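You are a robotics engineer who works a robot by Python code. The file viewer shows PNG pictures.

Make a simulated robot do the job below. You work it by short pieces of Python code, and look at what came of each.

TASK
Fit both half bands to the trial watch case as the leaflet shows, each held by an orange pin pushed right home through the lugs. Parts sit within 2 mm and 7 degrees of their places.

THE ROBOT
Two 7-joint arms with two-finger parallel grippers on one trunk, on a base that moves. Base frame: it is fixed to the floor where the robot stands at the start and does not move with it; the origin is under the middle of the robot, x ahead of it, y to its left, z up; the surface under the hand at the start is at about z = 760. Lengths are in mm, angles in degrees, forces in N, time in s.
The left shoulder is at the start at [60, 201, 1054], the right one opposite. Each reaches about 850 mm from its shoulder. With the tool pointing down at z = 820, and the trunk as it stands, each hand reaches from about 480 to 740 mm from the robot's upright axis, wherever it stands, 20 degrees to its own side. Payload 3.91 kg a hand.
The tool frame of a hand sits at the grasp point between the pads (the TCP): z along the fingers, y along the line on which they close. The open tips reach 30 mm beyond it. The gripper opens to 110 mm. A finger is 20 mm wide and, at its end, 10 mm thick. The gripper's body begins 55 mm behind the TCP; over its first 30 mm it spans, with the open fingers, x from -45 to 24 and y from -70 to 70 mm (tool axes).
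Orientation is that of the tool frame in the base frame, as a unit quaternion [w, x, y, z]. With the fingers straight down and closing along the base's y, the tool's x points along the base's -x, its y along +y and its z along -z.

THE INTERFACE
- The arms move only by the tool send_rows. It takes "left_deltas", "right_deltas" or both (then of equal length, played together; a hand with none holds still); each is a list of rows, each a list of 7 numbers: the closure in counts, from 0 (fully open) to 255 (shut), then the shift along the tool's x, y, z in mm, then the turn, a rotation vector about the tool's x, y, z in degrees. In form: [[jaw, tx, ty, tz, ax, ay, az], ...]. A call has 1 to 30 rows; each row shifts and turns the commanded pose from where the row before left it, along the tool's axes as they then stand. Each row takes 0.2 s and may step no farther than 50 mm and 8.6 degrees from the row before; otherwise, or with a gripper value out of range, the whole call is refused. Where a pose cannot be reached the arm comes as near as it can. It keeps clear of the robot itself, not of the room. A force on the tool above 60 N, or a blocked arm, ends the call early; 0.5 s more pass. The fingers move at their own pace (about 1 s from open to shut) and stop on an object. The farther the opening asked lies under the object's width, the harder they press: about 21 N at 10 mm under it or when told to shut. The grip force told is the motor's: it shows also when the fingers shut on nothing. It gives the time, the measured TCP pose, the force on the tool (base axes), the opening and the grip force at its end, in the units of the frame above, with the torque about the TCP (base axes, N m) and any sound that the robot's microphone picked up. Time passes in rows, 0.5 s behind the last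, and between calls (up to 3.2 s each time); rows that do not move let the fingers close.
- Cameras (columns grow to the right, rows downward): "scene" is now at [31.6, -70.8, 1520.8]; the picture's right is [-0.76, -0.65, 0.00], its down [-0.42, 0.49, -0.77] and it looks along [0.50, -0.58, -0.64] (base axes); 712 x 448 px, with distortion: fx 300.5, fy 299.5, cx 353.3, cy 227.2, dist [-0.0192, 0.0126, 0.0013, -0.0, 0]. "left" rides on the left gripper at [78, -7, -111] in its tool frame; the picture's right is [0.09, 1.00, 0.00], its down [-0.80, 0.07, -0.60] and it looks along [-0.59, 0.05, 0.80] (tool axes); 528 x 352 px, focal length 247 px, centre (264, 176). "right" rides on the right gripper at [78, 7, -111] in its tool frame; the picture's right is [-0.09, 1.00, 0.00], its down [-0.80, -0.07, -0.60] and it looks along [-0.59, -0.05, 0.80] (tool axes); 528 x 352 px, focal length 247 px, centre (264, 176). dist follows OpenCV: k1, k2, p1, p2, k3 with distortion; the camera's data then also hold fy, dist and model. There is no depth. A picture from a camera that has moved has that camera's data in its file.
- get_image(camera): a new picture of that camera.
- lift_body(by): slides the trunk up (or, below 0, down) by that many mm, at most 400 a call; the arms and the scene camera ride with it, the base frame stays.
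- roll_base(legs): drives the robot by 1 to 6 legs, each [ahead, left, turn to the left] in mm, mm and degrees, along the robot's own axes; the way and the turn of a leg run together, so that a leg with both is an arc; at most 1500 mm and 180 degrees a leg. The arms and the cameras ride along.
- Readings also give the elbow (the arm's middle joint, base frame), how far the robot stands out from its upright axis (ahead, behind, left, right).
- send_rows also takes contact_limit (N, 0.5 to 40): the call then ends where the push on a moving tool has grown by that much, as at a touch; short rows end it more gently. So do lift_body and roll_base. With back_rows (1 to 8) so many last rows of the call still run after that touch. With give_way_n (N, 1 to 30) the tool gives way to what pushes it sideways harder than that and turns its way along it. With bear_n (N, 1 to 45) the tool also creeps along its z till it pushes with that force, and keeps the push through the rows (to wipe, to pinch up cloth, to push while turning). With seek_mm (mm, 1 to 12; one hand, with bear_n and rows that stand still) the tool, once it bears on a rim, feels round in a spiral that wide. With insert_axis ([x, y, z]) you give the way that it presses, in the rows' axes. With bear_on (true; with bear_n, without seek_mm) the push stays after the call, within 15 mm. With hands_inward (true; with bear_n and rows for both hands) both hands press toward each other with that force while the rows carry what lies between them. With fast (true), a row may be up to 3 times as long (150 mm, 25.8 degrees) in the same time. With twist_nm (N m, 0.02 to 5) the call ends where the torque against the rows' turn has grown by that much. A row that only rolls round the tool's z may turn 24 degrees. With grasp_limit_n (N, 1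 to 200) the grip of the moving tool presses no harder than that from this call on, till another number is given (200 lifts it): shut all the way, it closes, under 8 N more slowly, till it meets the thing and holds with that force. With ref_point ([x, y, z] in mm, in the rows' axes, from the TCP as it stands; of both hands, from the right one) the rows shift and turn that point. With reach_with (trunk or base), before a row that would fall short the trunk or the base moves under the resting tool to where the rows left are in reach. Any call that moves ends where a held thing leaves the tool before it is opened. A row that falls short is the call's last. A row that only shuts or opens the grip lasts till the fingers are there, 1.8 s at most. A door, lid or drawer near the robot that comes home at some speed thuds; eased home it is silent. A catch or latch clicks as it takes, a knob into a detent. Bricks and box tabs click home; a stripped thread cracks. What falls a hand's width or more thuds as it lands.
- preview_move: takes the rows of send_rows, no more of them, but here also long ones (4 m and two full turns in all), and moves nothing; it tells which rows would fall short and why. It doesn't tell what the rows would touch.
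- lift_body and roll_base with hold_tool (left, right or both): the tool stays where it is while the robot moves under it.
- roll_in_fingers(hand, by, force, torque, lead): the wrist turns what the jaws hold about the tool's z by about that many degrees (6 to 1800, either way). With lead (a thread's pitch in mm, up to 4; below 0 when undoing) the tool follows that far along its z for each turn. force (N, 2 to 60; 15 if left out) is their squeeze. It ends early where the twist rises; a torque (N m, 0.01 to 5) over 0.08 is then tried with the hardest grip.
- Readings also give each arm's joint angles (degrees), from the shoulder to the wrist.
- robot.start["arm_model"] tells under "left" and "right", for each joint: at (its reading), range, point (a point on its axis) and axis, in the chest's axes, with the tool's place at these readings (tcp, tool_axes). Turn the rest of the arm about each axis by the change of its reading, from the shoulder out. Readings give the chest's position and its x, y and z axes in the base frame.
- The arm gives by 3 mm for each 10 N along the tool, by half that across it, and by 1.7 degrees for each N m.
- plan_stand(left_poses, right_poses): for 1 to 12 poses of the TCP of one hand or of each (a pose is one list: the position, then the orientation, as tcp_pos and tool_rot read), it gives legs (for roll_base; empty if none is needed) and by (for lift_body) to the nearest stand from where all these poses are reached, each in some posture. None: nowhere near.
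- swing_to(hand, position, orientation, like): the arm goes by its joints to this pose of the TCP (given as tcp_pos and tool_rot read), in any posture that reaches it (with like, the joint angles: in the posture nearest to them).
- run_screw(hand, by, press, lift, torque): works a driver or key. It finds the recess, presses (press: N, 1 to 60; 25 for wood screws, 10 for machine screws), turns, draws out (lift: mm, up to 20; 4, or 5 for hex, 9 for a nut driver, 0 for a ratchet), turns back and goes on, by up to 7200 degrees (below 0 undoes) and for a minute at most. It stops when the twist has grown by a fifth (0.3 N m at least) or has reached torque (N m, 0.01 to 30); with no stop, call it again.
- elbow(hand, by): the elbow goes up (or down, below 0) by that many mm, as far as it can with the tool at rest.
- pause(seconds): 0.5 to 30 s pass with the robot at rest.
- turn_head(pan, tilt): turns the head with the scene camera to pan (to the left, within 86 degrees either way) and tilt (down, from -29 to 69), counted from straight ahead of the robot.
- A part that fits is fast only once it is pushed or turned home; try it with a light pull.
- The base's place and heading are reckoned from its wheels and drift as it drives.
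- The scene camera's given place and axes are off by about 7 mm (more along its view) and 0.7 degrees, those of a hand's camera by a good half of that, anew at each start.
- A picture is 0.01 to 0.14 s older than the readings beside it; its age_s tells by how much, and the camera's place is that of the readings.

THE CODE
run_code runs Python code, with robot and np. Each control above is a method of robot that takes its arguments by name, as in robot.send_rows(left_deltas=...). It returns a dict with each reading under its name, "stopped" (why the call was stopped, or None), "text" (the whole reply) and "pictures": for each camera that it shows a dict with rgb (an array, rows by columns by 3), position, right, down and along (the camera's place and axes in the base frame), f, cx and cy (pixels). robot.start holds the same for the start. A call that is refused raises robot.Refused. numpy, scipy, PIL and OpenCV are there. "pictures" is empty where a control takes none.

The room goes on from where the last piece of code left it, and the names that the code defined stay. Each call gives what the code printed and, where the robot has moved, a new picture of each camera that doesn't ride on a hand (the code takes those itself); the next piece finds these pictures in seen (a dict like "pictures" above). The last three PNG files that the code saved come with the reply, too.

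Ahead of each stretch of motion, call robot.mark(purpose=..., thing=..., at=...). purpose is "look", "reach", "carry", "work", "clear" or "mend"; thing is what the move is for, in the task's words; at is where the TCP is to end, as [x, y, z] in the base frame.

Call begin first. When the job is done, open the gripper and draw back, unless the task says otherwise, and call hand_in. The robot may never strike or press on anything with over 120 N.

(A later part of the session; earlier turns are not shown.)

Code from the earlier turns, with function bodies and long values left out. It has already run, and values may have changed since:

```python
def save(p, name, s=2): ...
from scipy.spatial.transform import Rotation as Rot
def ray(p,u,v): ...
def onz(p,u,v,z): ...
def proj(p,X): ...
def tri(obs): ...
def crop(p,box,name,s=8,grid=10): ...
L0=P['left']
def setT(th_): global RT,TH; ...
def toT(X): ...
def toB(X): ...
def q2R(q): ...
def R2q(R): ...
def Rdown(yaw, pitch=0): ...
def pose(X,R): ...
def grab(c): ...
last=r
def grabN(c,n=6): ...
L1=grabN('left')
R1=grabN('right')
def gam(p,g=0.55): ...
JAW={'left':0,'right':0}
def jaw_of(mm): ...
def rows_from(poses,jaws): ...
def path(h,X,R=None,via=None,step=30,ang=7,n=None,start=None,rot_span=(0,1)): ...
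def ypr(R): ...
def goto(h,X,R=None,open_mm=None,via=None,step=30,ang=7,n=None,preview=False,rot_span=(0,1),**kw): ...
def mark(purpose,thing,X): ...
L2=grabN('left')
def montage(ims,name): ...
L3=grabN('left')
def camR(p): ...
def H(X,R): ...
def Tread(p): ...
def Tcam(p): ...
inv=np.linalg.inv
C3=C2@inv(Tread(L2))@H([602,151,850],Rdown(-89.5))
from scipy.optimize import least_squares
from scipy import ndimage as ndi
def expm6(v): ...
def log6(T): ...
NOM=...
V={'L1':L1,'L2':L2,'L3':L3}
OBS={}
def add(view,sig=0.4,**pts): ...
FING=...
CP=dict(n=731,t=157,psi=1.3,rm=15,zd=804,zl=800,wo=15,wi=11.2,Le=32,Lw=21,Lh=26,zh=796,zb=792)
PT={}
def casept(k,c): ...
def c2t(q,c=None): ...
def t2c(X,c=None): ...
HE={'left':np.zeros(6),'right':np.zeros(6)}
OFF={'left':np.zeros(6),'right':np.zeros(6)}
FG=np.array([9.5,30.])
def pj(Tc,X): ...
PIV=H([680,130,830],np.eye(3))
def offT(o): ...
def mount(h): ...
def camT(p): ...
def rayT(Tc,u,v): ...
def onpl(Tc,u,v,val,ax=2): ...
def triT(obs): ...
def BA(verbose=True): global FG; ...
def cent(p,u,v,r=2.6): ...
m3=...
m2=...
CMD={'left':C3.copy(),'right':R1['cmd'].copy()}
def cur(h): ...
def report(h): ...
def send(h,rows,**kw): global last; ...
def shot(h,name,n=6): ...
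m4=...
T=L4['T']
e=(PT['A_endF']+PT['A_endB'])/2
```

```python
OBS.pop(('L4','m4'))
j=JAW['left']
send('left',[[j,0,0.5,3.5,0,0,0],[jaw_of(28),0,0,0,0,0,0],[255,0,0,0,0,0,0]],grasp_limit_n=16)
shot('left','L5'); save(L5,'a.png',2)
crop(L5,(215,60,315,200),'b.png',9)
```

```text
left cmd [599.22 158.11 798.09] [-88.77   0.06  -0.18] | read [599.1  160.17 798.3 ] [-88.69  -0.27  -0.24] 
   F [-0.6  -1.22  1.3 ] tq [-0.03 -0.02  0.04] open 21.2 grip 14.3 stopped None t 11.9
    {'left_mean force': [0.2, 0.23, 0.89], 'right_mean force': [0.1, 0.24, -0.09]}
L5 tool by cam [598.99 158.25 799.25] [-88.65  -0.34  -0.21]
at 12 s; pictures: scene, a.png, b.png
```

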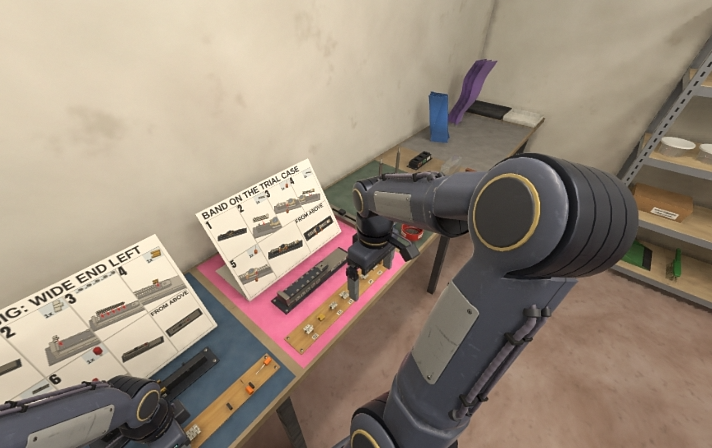

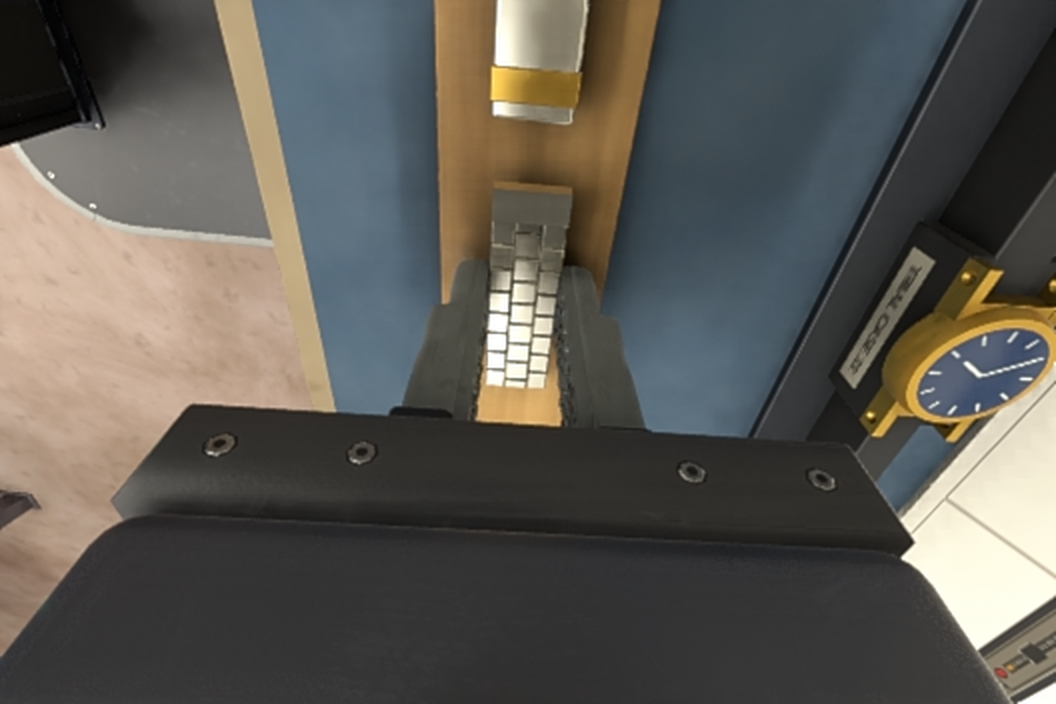

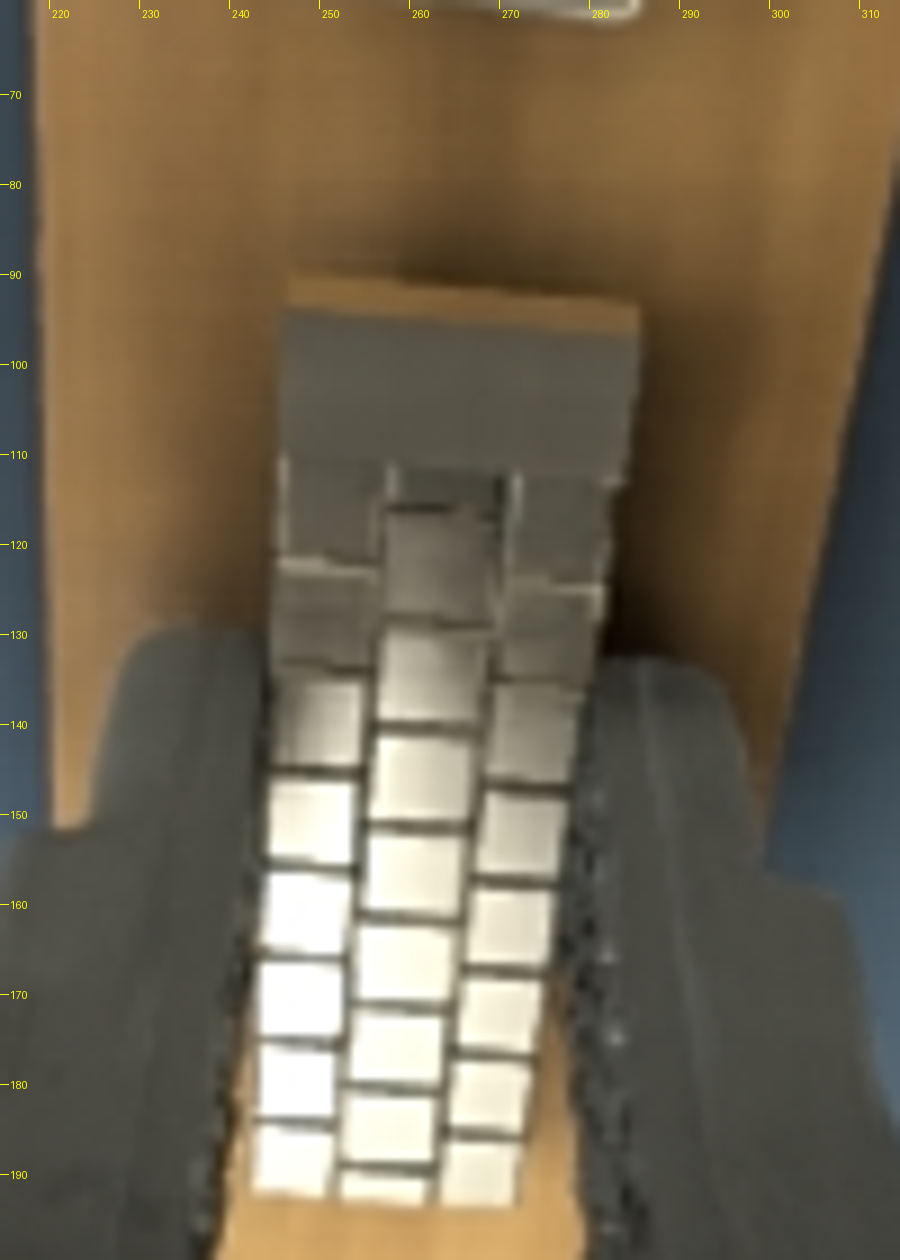

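```python
X0,_=cur('left')
tgt=c2t([0,57.5,817])
mark('carry','plain half band',tgt)
goto('left',[668,192,856],Rdown(0),via=[X0+[0,0,55],X0+[15,8,60]],rot_span=(0.12,1),ang=8)
shot('left','L6')
goto('left',tgt+[0,0,26],Rdown(91.3),via=[[720,215,858]],ang=8,rot_span=(0,0.95))
shot('left','L7'); save(L6,'a.png',2); save(L7,'b.png',3)
print(last['left_joint angles'])
```

```text
left cmd [668. 192. 856.] [0. 0. 0.] | read [667.94 192.17 856.6 ] [ 0.38  0.06 -0.15] 
   F [ 0.54  0.87 -0.1 ] tq [ 0.01 -0.02  0.  ] open 21.2 grip 14.2 stopped None t 15.5
L6 tool by cam [668.4  192.03 857.09] [ 0.23  0.06 -0.19]
left cmd [731.67 219.24 843.  ] [91.3  0.   0. ] | read [732.21 218.99 844.3 ] [91.1   0.04 -0.11] 
   F [-0.46 -0.94  0.2 ] tq [-0.01  0.01  0.03] open 21.2 grip 14.5 stopped None t 18.8
L7 tool by cam [730.71 219.6  842.91] [91.01  0.08  0.11]
[-30.9, 62.3, -32.7, 78.2, 12.2, 49.1, 95.7]
at 19 s; pictures: scene, a.png, b.png
```

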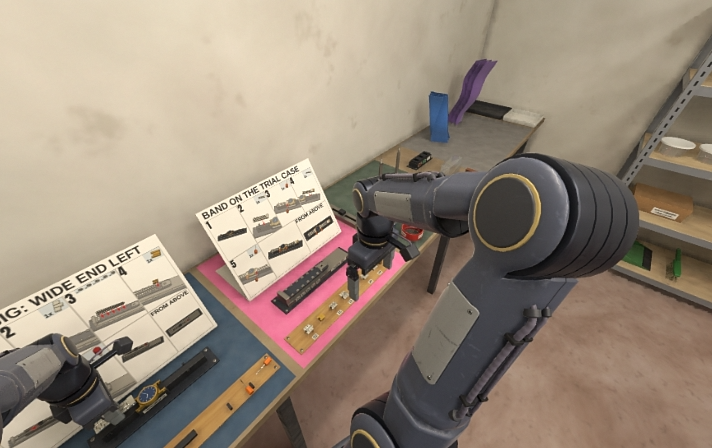

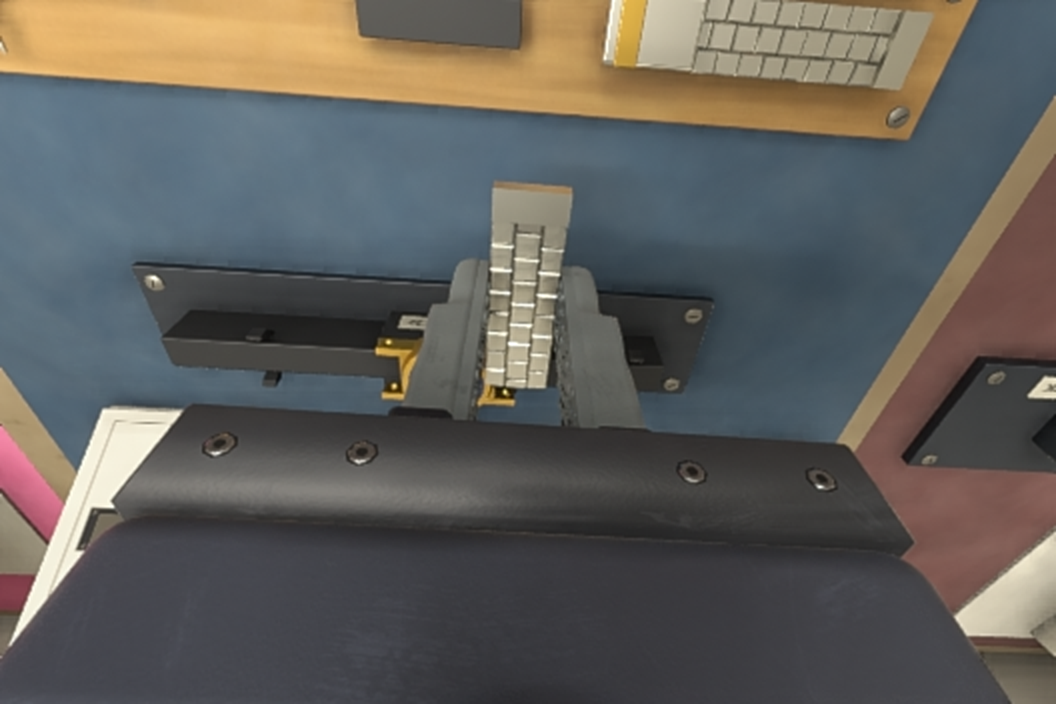

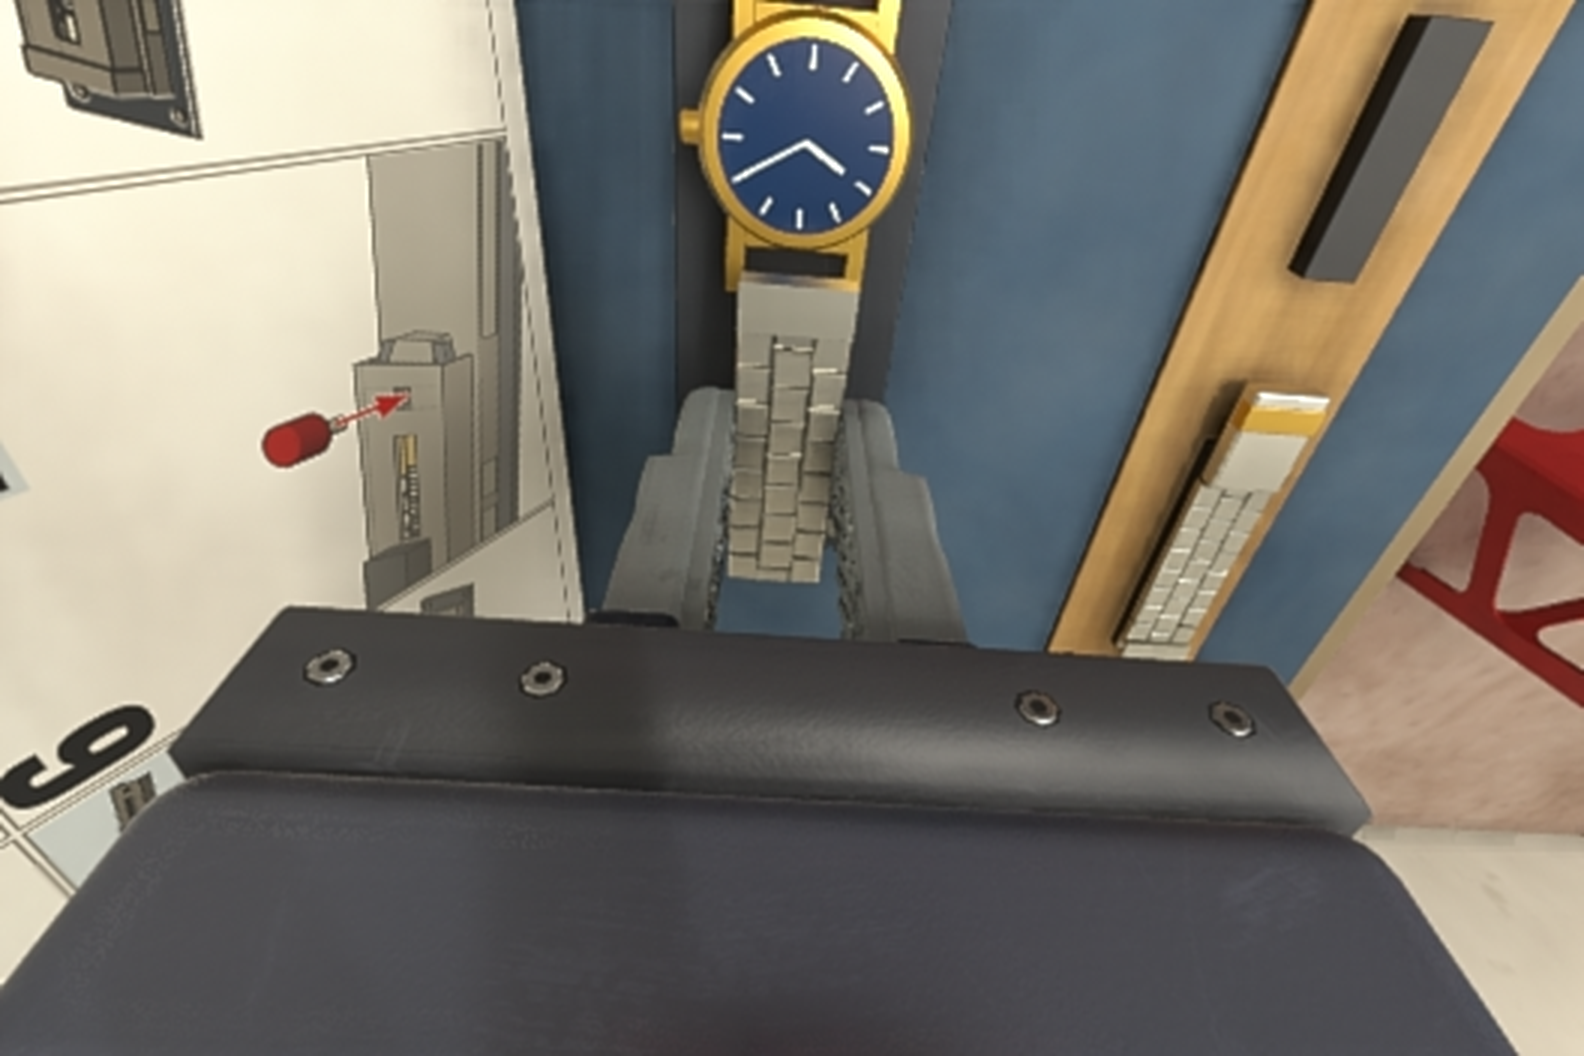

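```python
def automarks(name,r=None,sig=0.25,skip=(2,)):
    p=globals()[name]; V[name]=p; p.setdefault('loose',2.2)
    ks=[k for k in range(12) if k not in skip]
    uv=np.array([pj(camT(p),casept('m%d'%k,CP)) for k in ks])
    g=ndi.gaussian_filter(np.minimum(p['flt'][...,0],p['flt'][...,2]),1.0)-ndi.gaussian_filter(np.minimum(p['flt'][...,0],p['flt'][...,2]),3.0)
    best=max(((np.median(ndi.map_coordinates(g,[uv[:,1]+dv,uv[:,0]+du],order=1)),du,dv) for du in np.arange(-6,6.1,.5) for dv in np.arange(-6,6.1,.5)))
    d=np.linalg.norm(uv.max(0)-uv.min(0)); r=r or d/17
    add(name,sig,**{'m%d'%k:cent(p,u+best[1],v+best[2],r) for k,(u,v) in zip(ks,uv) if 10<u+best[1]<517 and 10<v+best[2]<340})
    print(name,'shift',best,r)
automarks('L7'); automarks('L5')
crop(L7,(215,0,320,125),'a.png',11)
montage([crop(gam(L6,.7),(60,125,215,210),'t1.jpg',7),crop(gam(L6,.7),(300,140,365,205),'t1.jpg',7)],'b.png')
crop(L6,(170,0,490,75),'c.png',5)
```

```text
L7 shift (np.float32(71.09755), np.float64(-1.0), np.float64(4.0)) 4.355461639286575
L5 shift (np.float32(55.926453), np.float64(-1.0), np.float64(-0.5)) 3.7962362266423897
at 19 s; pictures: a.png, b.png, c.png
```

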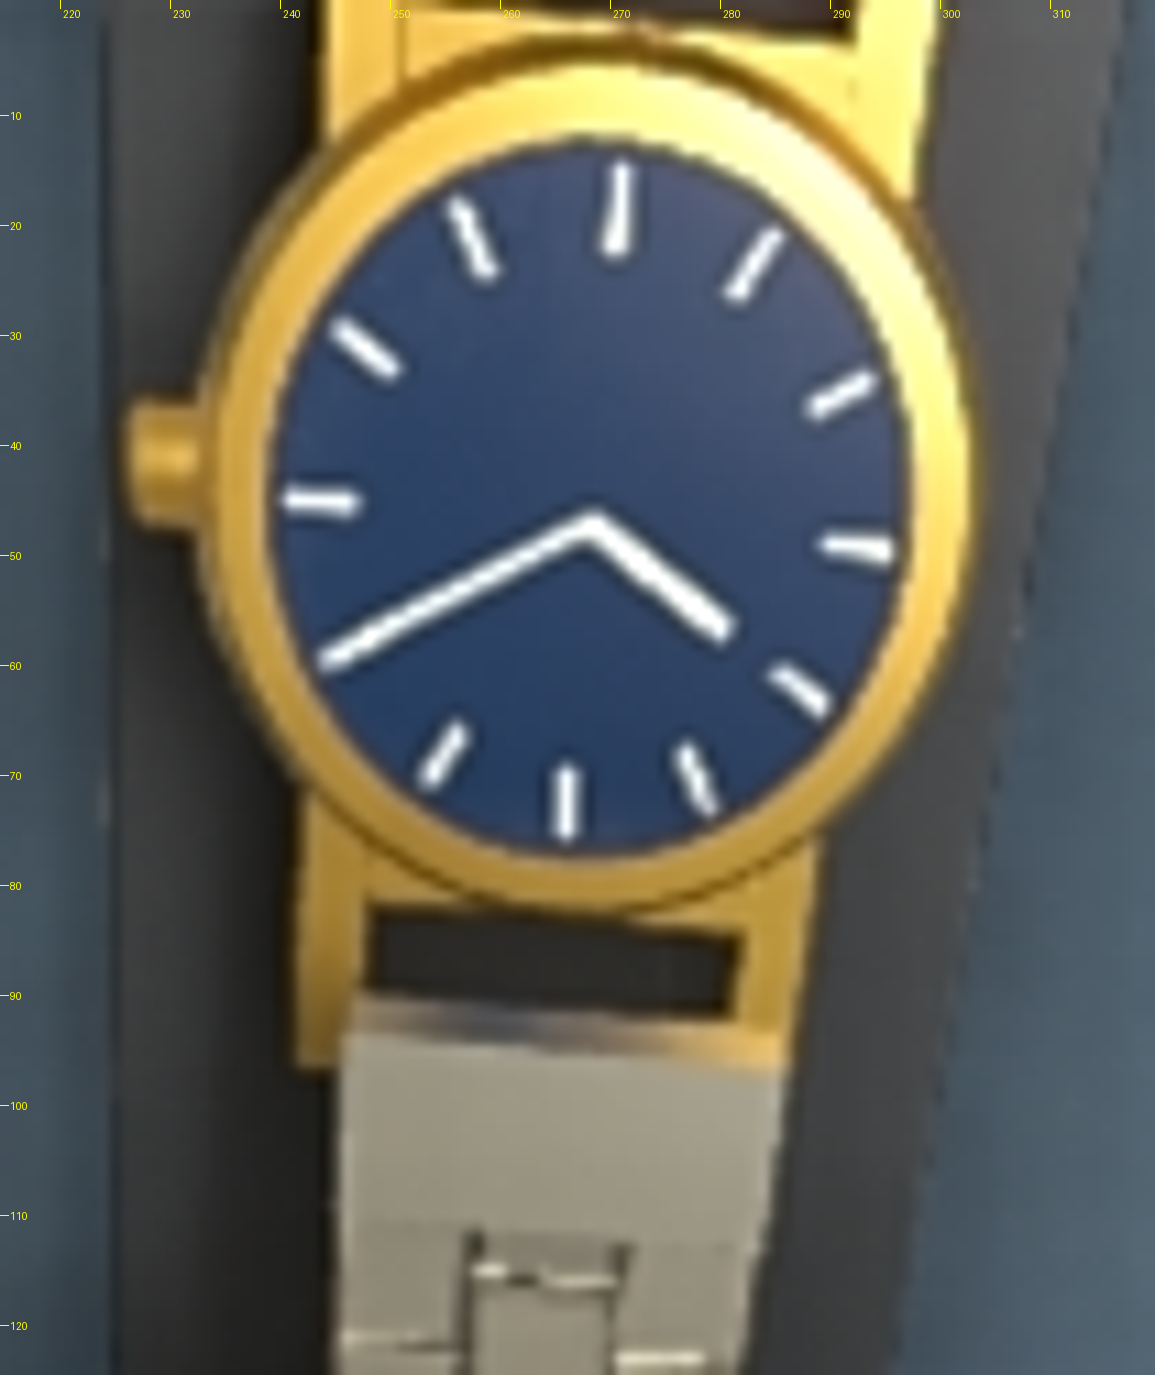

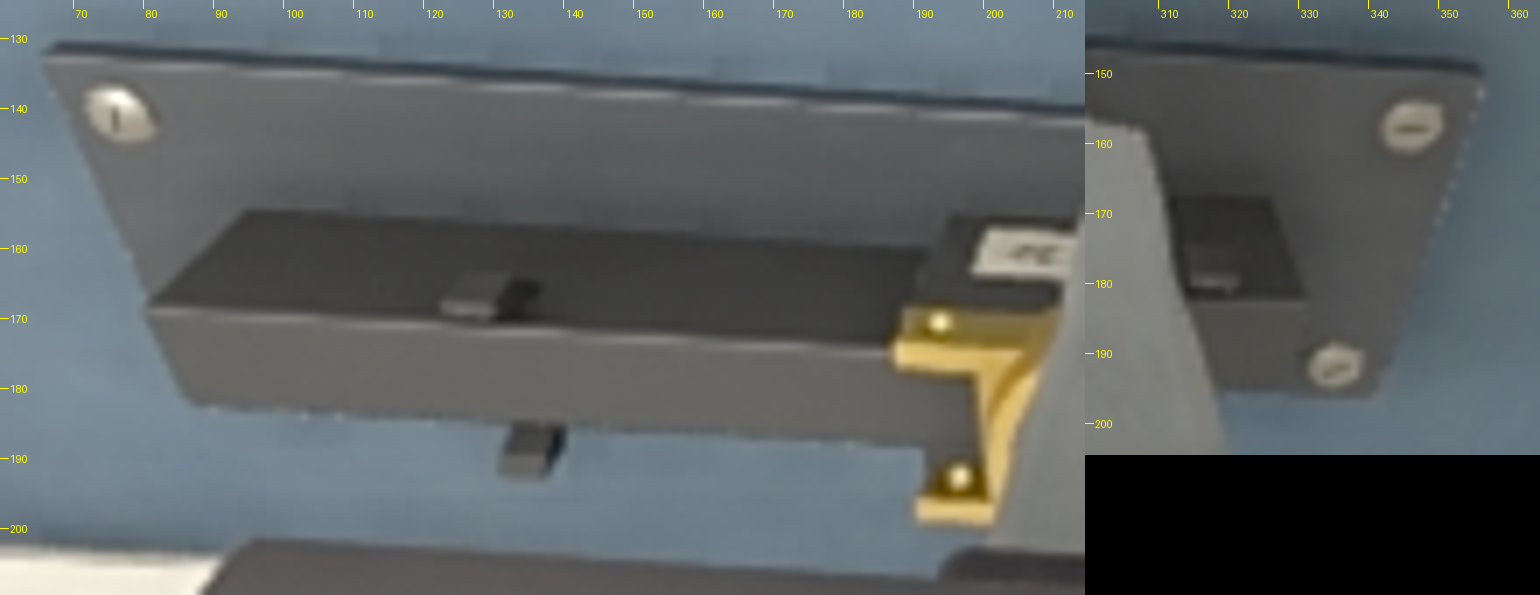

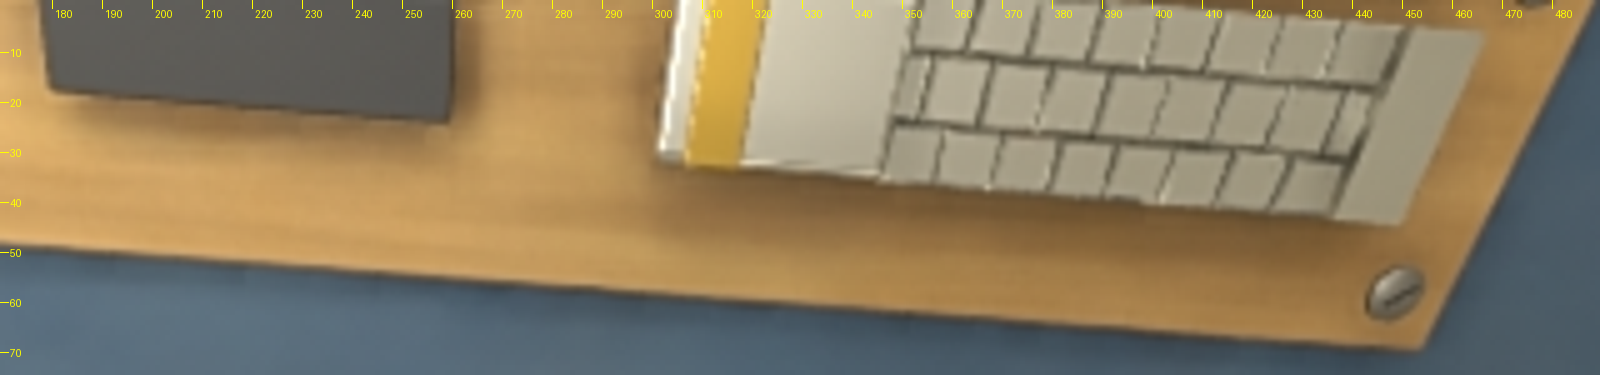

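```python
V['L6']=L6;L6['loose']=2.2
add('L7',LB_w=(247.8,81.5),LF_w=(282.2,84.3),LB_oe=(241.2,96.7),RF_w=(292.4,3.4))
add('L6',fFR=(76.8,141.2),fFL=(346.3,157.5),fBL=(335.3,191.8),RF_oe=(187.2,173),RF_ie=(187.6,176.9),RF_w=(198.8,177.6),RB_ie=(190.3,195.5),RB_oe=(190.8,198.9),RB_w=(200.7,196),RF_h=(193.9,170.8),RB_h=(196.7,192.8),RF_b=(188.6,168.3),
    B_endF=(466.6,6.3),B_endB=(450,45),sBL=(448.3,58.3),bcBL=(453.8,69.5))
add('L1',B_endF=(451.8,53.6),B_endB=(443.5,71.7),sBL=(442.7,77),bcBL=(446.4,83.5),fBL=(374,156.8))
add('L2',fBL=(440.1,117.1))
BA(2)
ic=lambda T,X:(inv(T)@np.r_[X,1])[:3]
for k in ['A_endF','A_endB','A_tailF','A_tailB']: print(k,ic(L4['T'],PT[k]),ic(L5['T'],PT[k]))
ze=np.mean([ic(L5['T'],PT[k])[2] for k in ['A_endF','A_endB']]); zt=np.mean([ic(L5['T'],PT[k])[2] for k in ['A_tailF','A_tailB']])
M=mount('left')
bandA=np.array([onpl(M,245.7,93.6,ze),onpl(M,285.9,96.6,ze),onpl(M,242.3,192,zt),onpl(M,272,194,zt)])
print(bandA)
def app(T,X): return np.array(X,float)@T[:3,:3].T+T[:3,3]
print(t2c(app(L7['T'],bandA)), L7['T'][:3,3], ypr(L7['T'][:3,:3]), ypr(L5['T'][:3,:3]))
print('end bottom',onpl(M,266,91.7,bandA[:2,0].mean(),0))
for uv in [(131,190),(137.3,190.3),(122.5,169.7),(129.5,170.2)]: print('post',t2c(onpl(camT(L6),*uv,CP['zb']+6)))
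```

```text
cost 85.12146085228568 n 359
HE {'left': array([ 2.05, -0.7 , -2.37, -0.06, -0.15,  0.09]), 'right': array([-0., -0., -0.,  0.,  0.,  0.])} [0.39 0.4  0.49 0.1  0.12 0.11 3.   3.   3.   0.35 0.35 0.35]
OFF {'left': array([-1.4 ,  0.27, -0.43,  0.  ,  0.22, -0.04]), 'right': array([ 0.,  0., -0., -0.,  0., -0.])} FG [ 9.66 30.2 ]
{'n': (732.89, 0.41), 't': (162.58, 0.33), 'psi': (1.39, 0.16), 'rm': (13.89, 0.05), 'zd': (799.43, 0.7), 'zl': (795.31, 0.71), 'wo': (14.76, 0.1), 'wi': (10.92, 0.07), 'Le': (31.16, 0.11), 'Lw': (21.22, 0.11), 'Lh': (26.36, 0.12), 'zh': (791.04, 0.73), 'zb': (787.81, 0.75)}
L1 [-0.56 -0.74  0.27  0.06 -0.16 -0.1 ]
L2 [ 0.4  -0.41  0.58 -0.04  0.01 -0.13]
L3 [ 0.53  0.32 -0.23  0.09 -0.11 -0.07]
L4 [ 0.86 -0.42  0.14  0.14 -0.07  0.15]
L7 [ 0.87  0.28 -0.18  0.01  0.03  0.18]
L5 [ 0.61 -0.07 -0.63  0.   -0.31 -0.08]
L6 [-0.09 -0.19  0.13  0.13  0.08 -0.12]
A_endF [586.71 194.13 776.54]
A_endB [609.   194.75 776.19]
A_tailF [588.6  121.14 773.82]
A_tailB [610.29 121.88 774.24]
sFR [583.7  -71.48 762.35]
sBR [623.26 -70.44 762.38]
fFR [714.79  20.87 762.99]
fFL [709.95 278.6  762.01]
r2FR [581.1   51.51 768.83]
r2FL [580.73  57.11 769.06]
r2BL [596.78  57.93 769.43]
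r2BR [596.99  52.12 769.21]
bcFR [576.21 -80.91 760.88]
bcBR [632.22 -80.08 760.65]
pin1tip [622.19   5.26 769.43]
pin2tip [603.89 -28.22 767.21]
fBL [751.67 277.83 765.26]
B_endF [582.98 322.77 767.07]
B_endB [606.63 326.93 762.78]
sBL [619.33 350.43 734.03]
bcBL [625.49 350.93 746.87]
  resid L3 m7 [ 0.65 -0.36]
  resid L2 m1 [-0.86 -0.09]
  resid L7 m6 [-0.07 -0.73]
A_endF [ 35.42 -10.7   25.17] [ 35.79 -11.47  22.26]
A_endB [35.62 11.6  25.39] [35.91 10.83 22.54]
A_tailF [-37.59 -10.15  27.96] [-37.2  -11.22  25.36]
A_tailB [-37.26  11.55  27.41] [-36.96  10.48  24.87]
[[ 35.4  -11.16  22.4 ]
 [ 35.66  10.92  22.4 ]
 [-37.42 -10.65  25.12]
 [-37.44  11.14  25.12]]
[[ 10.8   20.32 820.99]
 [-11.28  20.17 820.99]
 [ 10.64  93.13 818.18]
 [-11.14  93.26 818.18]] [731.35 218.36 843.34] [91.11  0.07  0.  ] [-88.7  -0.3  -0.2]
end bottom [35.53 -0.01 28.21]
post [  9.07 -85.51 793.81]
post [  9.05 -79.79 793.81]
post [-13.74 -87.06 793.81]
post [-13.6  -81.13 793.81]
at 19 s; pictures: none, as the robot has not moved
```

```python
def nudge(h,d,rv=(0,0,0),n=1,pivot=None,open_mm=None,**kw):
    # d, rv in case axes
    X,R=cur(h); Rc=Rot.from_euler('z',CP['psi'],degrees=True).as_matrix()
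    dR=Rot.from_rotvec(Rc@np.array(rv,float),degrees=True).as_matrix()
    Xp=X if pivot is None else X+R@np.array(pivot,float)
    return goto(h,Xp+dR@(X-Xp)+Rc@np.array(d,float),dR@R,n=n,open_mm=open_mm,**kw)
nudge('left',[0.25,1.8,-16.5],n=4,contact_limit=4)
shot('left','L8'); automarks('L8')
crop(L8,(228,65,303,130),'a.png',16,grid=5)
```

```text
left cmd [731.82 221.05 826.66] [91.29  0.04  0.02] | read [732.46 222.04 828.2 ] [91.42  0.06  0.15] 
   F [ 0.16 -0.56  0.3 ] tq [ 0.   -0.01  0.01] open 21.2 grip 14.3 stopped None t 20.2
L8 tool by cam [732.5  221.63 827.97] [91.28  0.03  0.1 ]
L8 shift (np.float32(78.492325), np.float64(0.0), np.float64(1.0)) 4.800193660949694
at 20 s; pictures: scene, a.png
```

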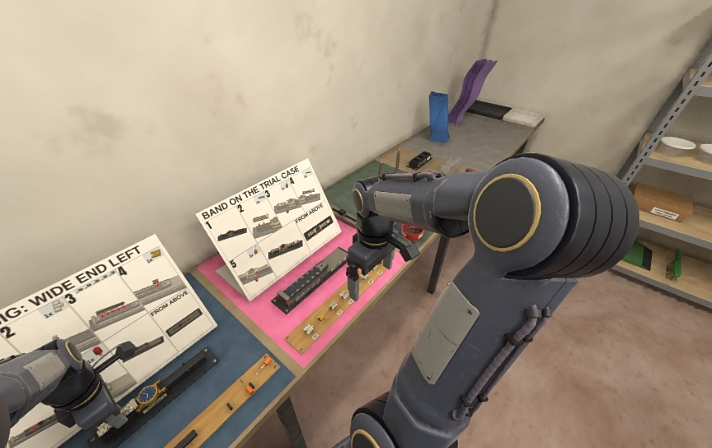

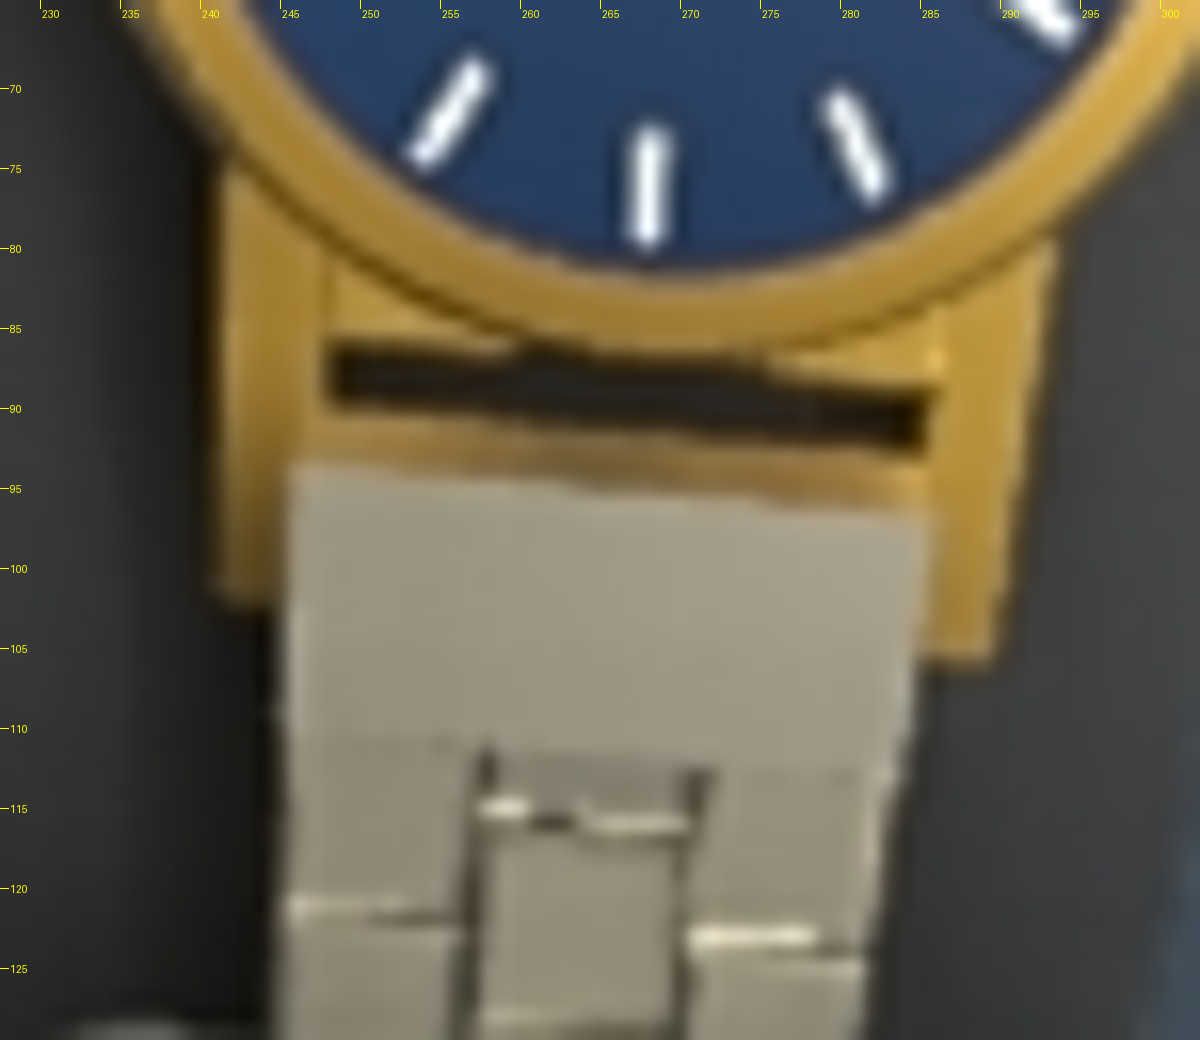

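```python
add('L8',LB_w=(247.8,85.7),LF_w=(286.1,88.7),LB_oe=(240.9,102.3),LF_oe=(289.6,106.2))
for k in ['B_endF','B_endB','sBL','bcBL']: OBS.pop(('L1',k))
BA(1)
def edge(img,u,v,du,dv,w=3.0):
    s=np.arange(-w,w+.01,.1); g=ndi.map_coordinates(img,[v+s*dv,u+s*du],order=3,prefilter=True) if False else ndi.map_coordinates(img,[v+s*dv,u+s*du],order=1)
    d=np.gradient(g); sg=np.sign(d[np.argmax(np.abs(d))]); d=d*sg; d=np.clip(d-0.25*d.max(),0,None); c=(d*s).sum()/d.sum(); return u+c*du,v+c*dv
M=mount('left');T=L8['T'];Tc=camT(L8)
Bc=L8['flt'][...,2];Rc_=L8['flt'][...,0];G=L8['flt'].mean(2)
G7=L7['flt'].mean(2)
eL=np.array([onpl(M,*edge(G7,245,v,1,0),22.4) for v in range(100,110)]);eR=np.array([onpl(M,*edge(G7,285.7-(v-99)*.13,v,1,0),22.4) for v in range(102,112)])
print('band edges tool y',eL[:,1].mean(),eR[:,1].mean(),'case',t2c(app(T,eL)).mean(0),t2c(app(T,eR)).mean(0))
for n,pts in dict(oB=[(241.3,v) for v in range(78,98)],oF=[(293-(v-83)*.15,v) for v in range(83,103)],iB=[(247.8,v) for v in (87,88)],iF=[(285.6,v) for v in (90,91)]).items():
    print(n,np.mean([t2c(onpl(Tc,*edge(G,u,v,1,0),CP['zl'])) for u,v in pts],0))
bandA=np.array([onpl(M,245.7,93.6,ze),onpl(M,285.9,96.6,ze),onpl(M,242.3,192,zt),onpl(M,272,194,zt)])
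print(t2c(app(T,bandA)))
```

```text
cost 90.90008079620232 n 397
HE {'left': array([ 1.7 , -0.8 , -2.78, -0.14, -0.  ,  0.05]), 'right': array([ 0.,  0.,  0.,  0., -0.,  0.])} [0.37 0.39 0.48 0.1  0.11 0.11 3.   3.   3.   0.35 0.35 0.35]
OFF {'left': array([-1.28,  0.48, -0.21,  0.03,  0.2 , -0.02]), 'right': array([-0.,  0., -0., -0.,  0., -0.])} FG [ 9.68 30.03]
{'n': (733.03, 0.34), 't': (163.14, 0.27), 'psi': (1.54, 0.15), 'rm': (13.91, 0.04), 'zd': (800.07, 0.66), 'zl': (795.95, 0.67), 'wo': (14.76, 0.09), 'wi': (10.95, 0.07), 'Le': (31.17, 0.1), 'Lw': (21.19, 0.1), 'Lh': (26.38, 0.12), 'zh': (791.67, 0.69), 'zb': (788.43, 0.7)}
L1 [-0.66 -0.78  0.53  0.07 -0.18 -0.03]
L2 [ 0.34 -0.44  0.85 -0.03  0.02 -0.1 ]
L3 [ 0.53  0.28 -0.08  0.1  -0.12 -0.04]
L4 [ 0.75 -0.39  0.3   0.17 -0.08  0.16]
L7 [ 0.45  0.29 -0.21  0.    0.05  0.19]
L5 [ 0.55 -0.1  -0.51  0.02 -0.33 -0.06]
L6 [ 0.14 -0.2  -0.06  0.16  0.1  -0.24]
L8 [ 0.05 -0.15 -0.72 -0.12  0.02  0.01]
  resid L3 m7 [ 0.64 -0.34]
  resid L2 m1 [-0.88 -0.1 ]
  resid L7 m6 [-0.07 -0.76]
  resid L8 m6 [-0.09 -0.63]
band edges tool y -11.203734703514469 11.105941070090418 case [ 11.62  28.8  805.25] [-10.69  28.09 805.29]
oB [ 14.69  22.5  795.95]
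oF [-14.61  22.94 795.95]
iB [ 10.9   22.14 795.95]
iF [-10.94  22.04 795.95]
[[ 11.61  22.65 805.25]
 [-10.52  22.44 805.3 ]
 [ 11.24  95.7  802.5 ]
 [-10.61  95.81 802.55]]
at 20 s; pictures: none, as the robot has not moved
```

```python
def locate(name):
    # pose of one view with everything else fixed
    p=globals()[name]; h=p['hand']; T0=offT(OFF[h])@p['cmd']; M=mount(h)
    ob=[(PT[k] if casept(k,CP) is None else casept(k,CP),o) for (v,k),o in OBS.items() if v==name and (k in PT or casept(k,CP) is not None)]
    X=np.array([a for a,_ in ob]);O=np.array([b for _,b in ob]); TR=inv(Tread(p));TC=inv(Tcam(p)@inv(NOM[h]))
    def res(x):
        T=T0@expm6(x)
        return np.r_[((pj(T@M,X)-O[:,:2])/O[:,2:]).ravel(),x/np.array([.4,.4,.4,.15,.15,.15])/p.get('loose',2.2),log6(TR@T)/[.8,.8,.8,.15,.15,.15],log6(TC@T)/[.6,.6,.6,.15,.15,.15]]
    s=least_squares(res,np.zeros(6),loss='soft_l1',f_scale=2); p['T']=T0@expm6(s.x)
    print(name,'located',t2c(p['T'][:3,3]),ypr(p['T'][:3,:3]),'cost',round(s.cost,1)); return p['T']
bandA[:2,1]+= -0.049-bandA[:2,1].mean()
nudge('left',[-0.45,-0.4,-2.0],n=2,contact_limit=3)
shot('left','L9'); automarks('L9'); T=locate('L9'); print(t2c(app(T,bandA)))
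crop(L9,(228,65,303,130),'a.png',16,grid=5)
```

```text
left cmd [731.46 220.87 824.94] [91.31  0.01  0.  ] | read [730.6  220.64 825.4 ] [91.57  0.21  0.09] 
   F [0.4  0.72 0.1 ] tq [ 0.04  0.02 -0.02] open 21.2 grip 14.6 stopped None t 21.1
L9 tool by cam [731.89 221.06 825.59] [91.44  0.01  0.09]
L9 shift (np.float32(77.84228), np.float64(0.5), np.float64(0.5)) 4.837307540177385
L9 located [  0.13  57.41 825.58] [91.52  0.12  0.08] cost 6.4
[[ 11.2   21.96 803.24]
 [-10.94  21.67 803.28]
 [ 10.66  95.01 800.37]
 [-11.19  95.03 800.41]]
at 21 s; pictures: scene, a.png
```

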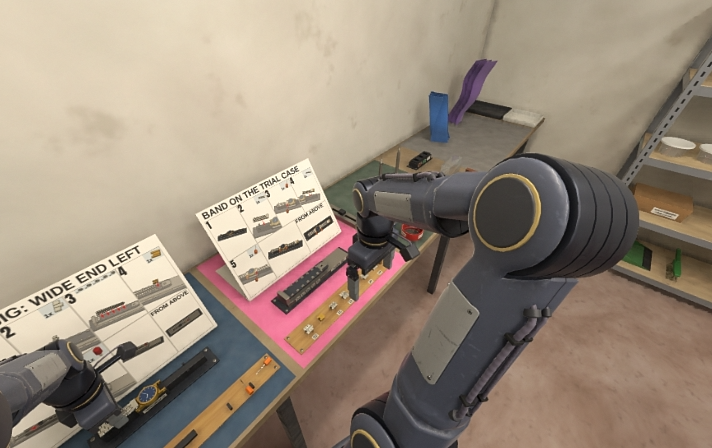

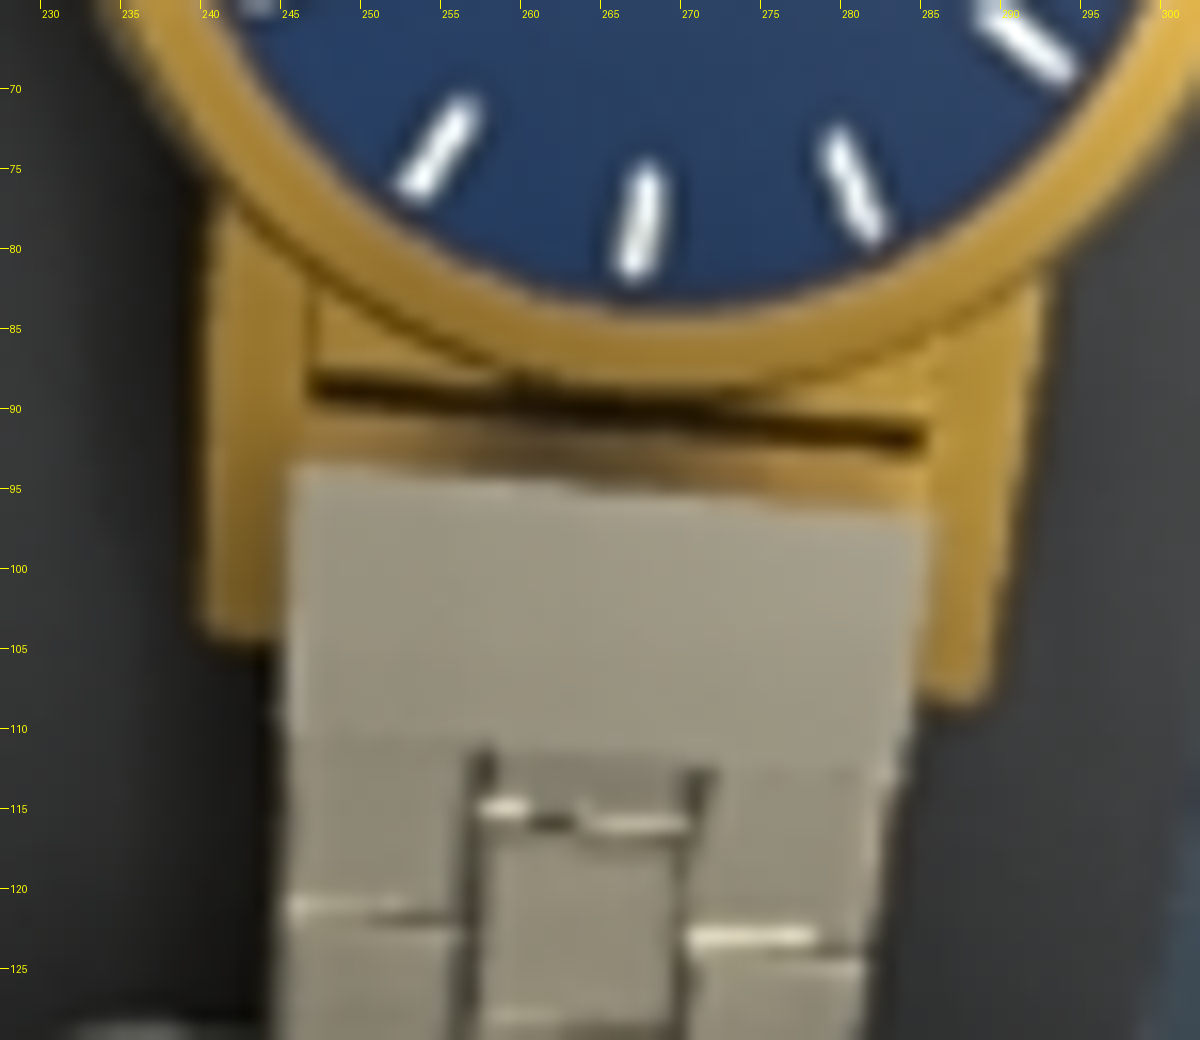

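```python
j=255
send('left',[[j,0,0.1,0.6,0,0,0]]+[[j,0,0,0.8,0,0,0]]*3+[[j,0,0,1.1,0,0,0]]*4,contact_limit=3)
shot('left','L10'); automarks('L10'); T=locate('L10'); print(t2c(app(T,bandA)))
crop(L10,(228,65,303,130),'a.png',16,grid=5); crop(gam(L10),(215,120,315,215),'b.png',10)
```

```text
STOPPED time_s: 22.6
left_tcp_pos: [661.2, -384.1, 824.4]
left_tool_rot: [-0.002, -0.38, 0.925, 0.0]
left_contact_force: [0.3, 1.1, -0.3]
left_torque: [0.0, -0.01, 0.0]
left_opening: 21.2
left_gripper_force: 14.2
left_joint angles: [-29.8, 64.4, -32.2, 78.1, 12.8, 47.1, 95.6]
left_elbow: [516.8, -202.6, 1243.8]
right_tcp_pos: [102.1, -542.5, 1018.4]
right_tool_rot: [-0.001, 0.398, 0.917, 0.001]
right_contact_force: [-0.5, -0.5, -0.4]
right_torque: [-0.02, -0.03, 0.02]
right_opening: 110.3
right_gripper_force: 0.1
right_joint angles: [15.0, -4.1, -17.9, 112.6, -20.5, 61.7, -24.6]
right_elbow: [10.8, -279.8, 1370.3]
left joints allow a turn about the tool's z of: [310.0, -100.0]
trunk travel left (down, up): [-498.0, 92.0]
robot x, y, heading: [215.6, -42.7, -47.0]
stands out: [611.0, 287.0, 295.0, 496.0]
chest position: [216.4, -42.8, 1053.9]
chest axes: [[0.6837, -0.7297, -0.0017], [0.7297, 0.6837, 0.0009], [0.0005, -0.0019, 1.0]]
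head pan, tilt: [-49.3, 40.0]
stopped in row 5 (left hand): the force on the tool changed by as much as was asked; the commanded pose now lies on the row's line, as far along as the tool got
left cmd [732.24 220.34 824.4 ] [91.57  0.21  0.09] | read [732.24 220.34 824.4 ] [91.57  0.21  0.09] 
   F [-0.6   0.97 -0.3 ] tq [ 0.01 -0.01  0.  ] open 21.2 grip 14.2 stopped stopped in row 5 (left hand): the force on the tool changed by as much as was asked; the commanded pose now lies on the row's line, as far along as the tool got t 22.6
    {'stopped in row 5 (left hand)': "the force on the tool changed by as much as was asked; the commanded pose now lies on the row's line, as far along as the tool got"}
L10 tool by cam [731.75 220.12 824.34] [91.39 -0.01  0.14]
L10 shift (np.float32(75.11044), np.float64(-2.0), np.float64(0.0)) 4.8198650185283
L10 located [ -0.13  57.14 824.47] [91.5   0.11  0.13] cost 6.7
[[ 10.9   21.68 802.12]
 [-11.23  21.4  802.17]
 [ 10.39  94.73 799.26]
 [-11.46  94.76 799.31]]
at 23 s; pictures: scene, a.png, b.png
```

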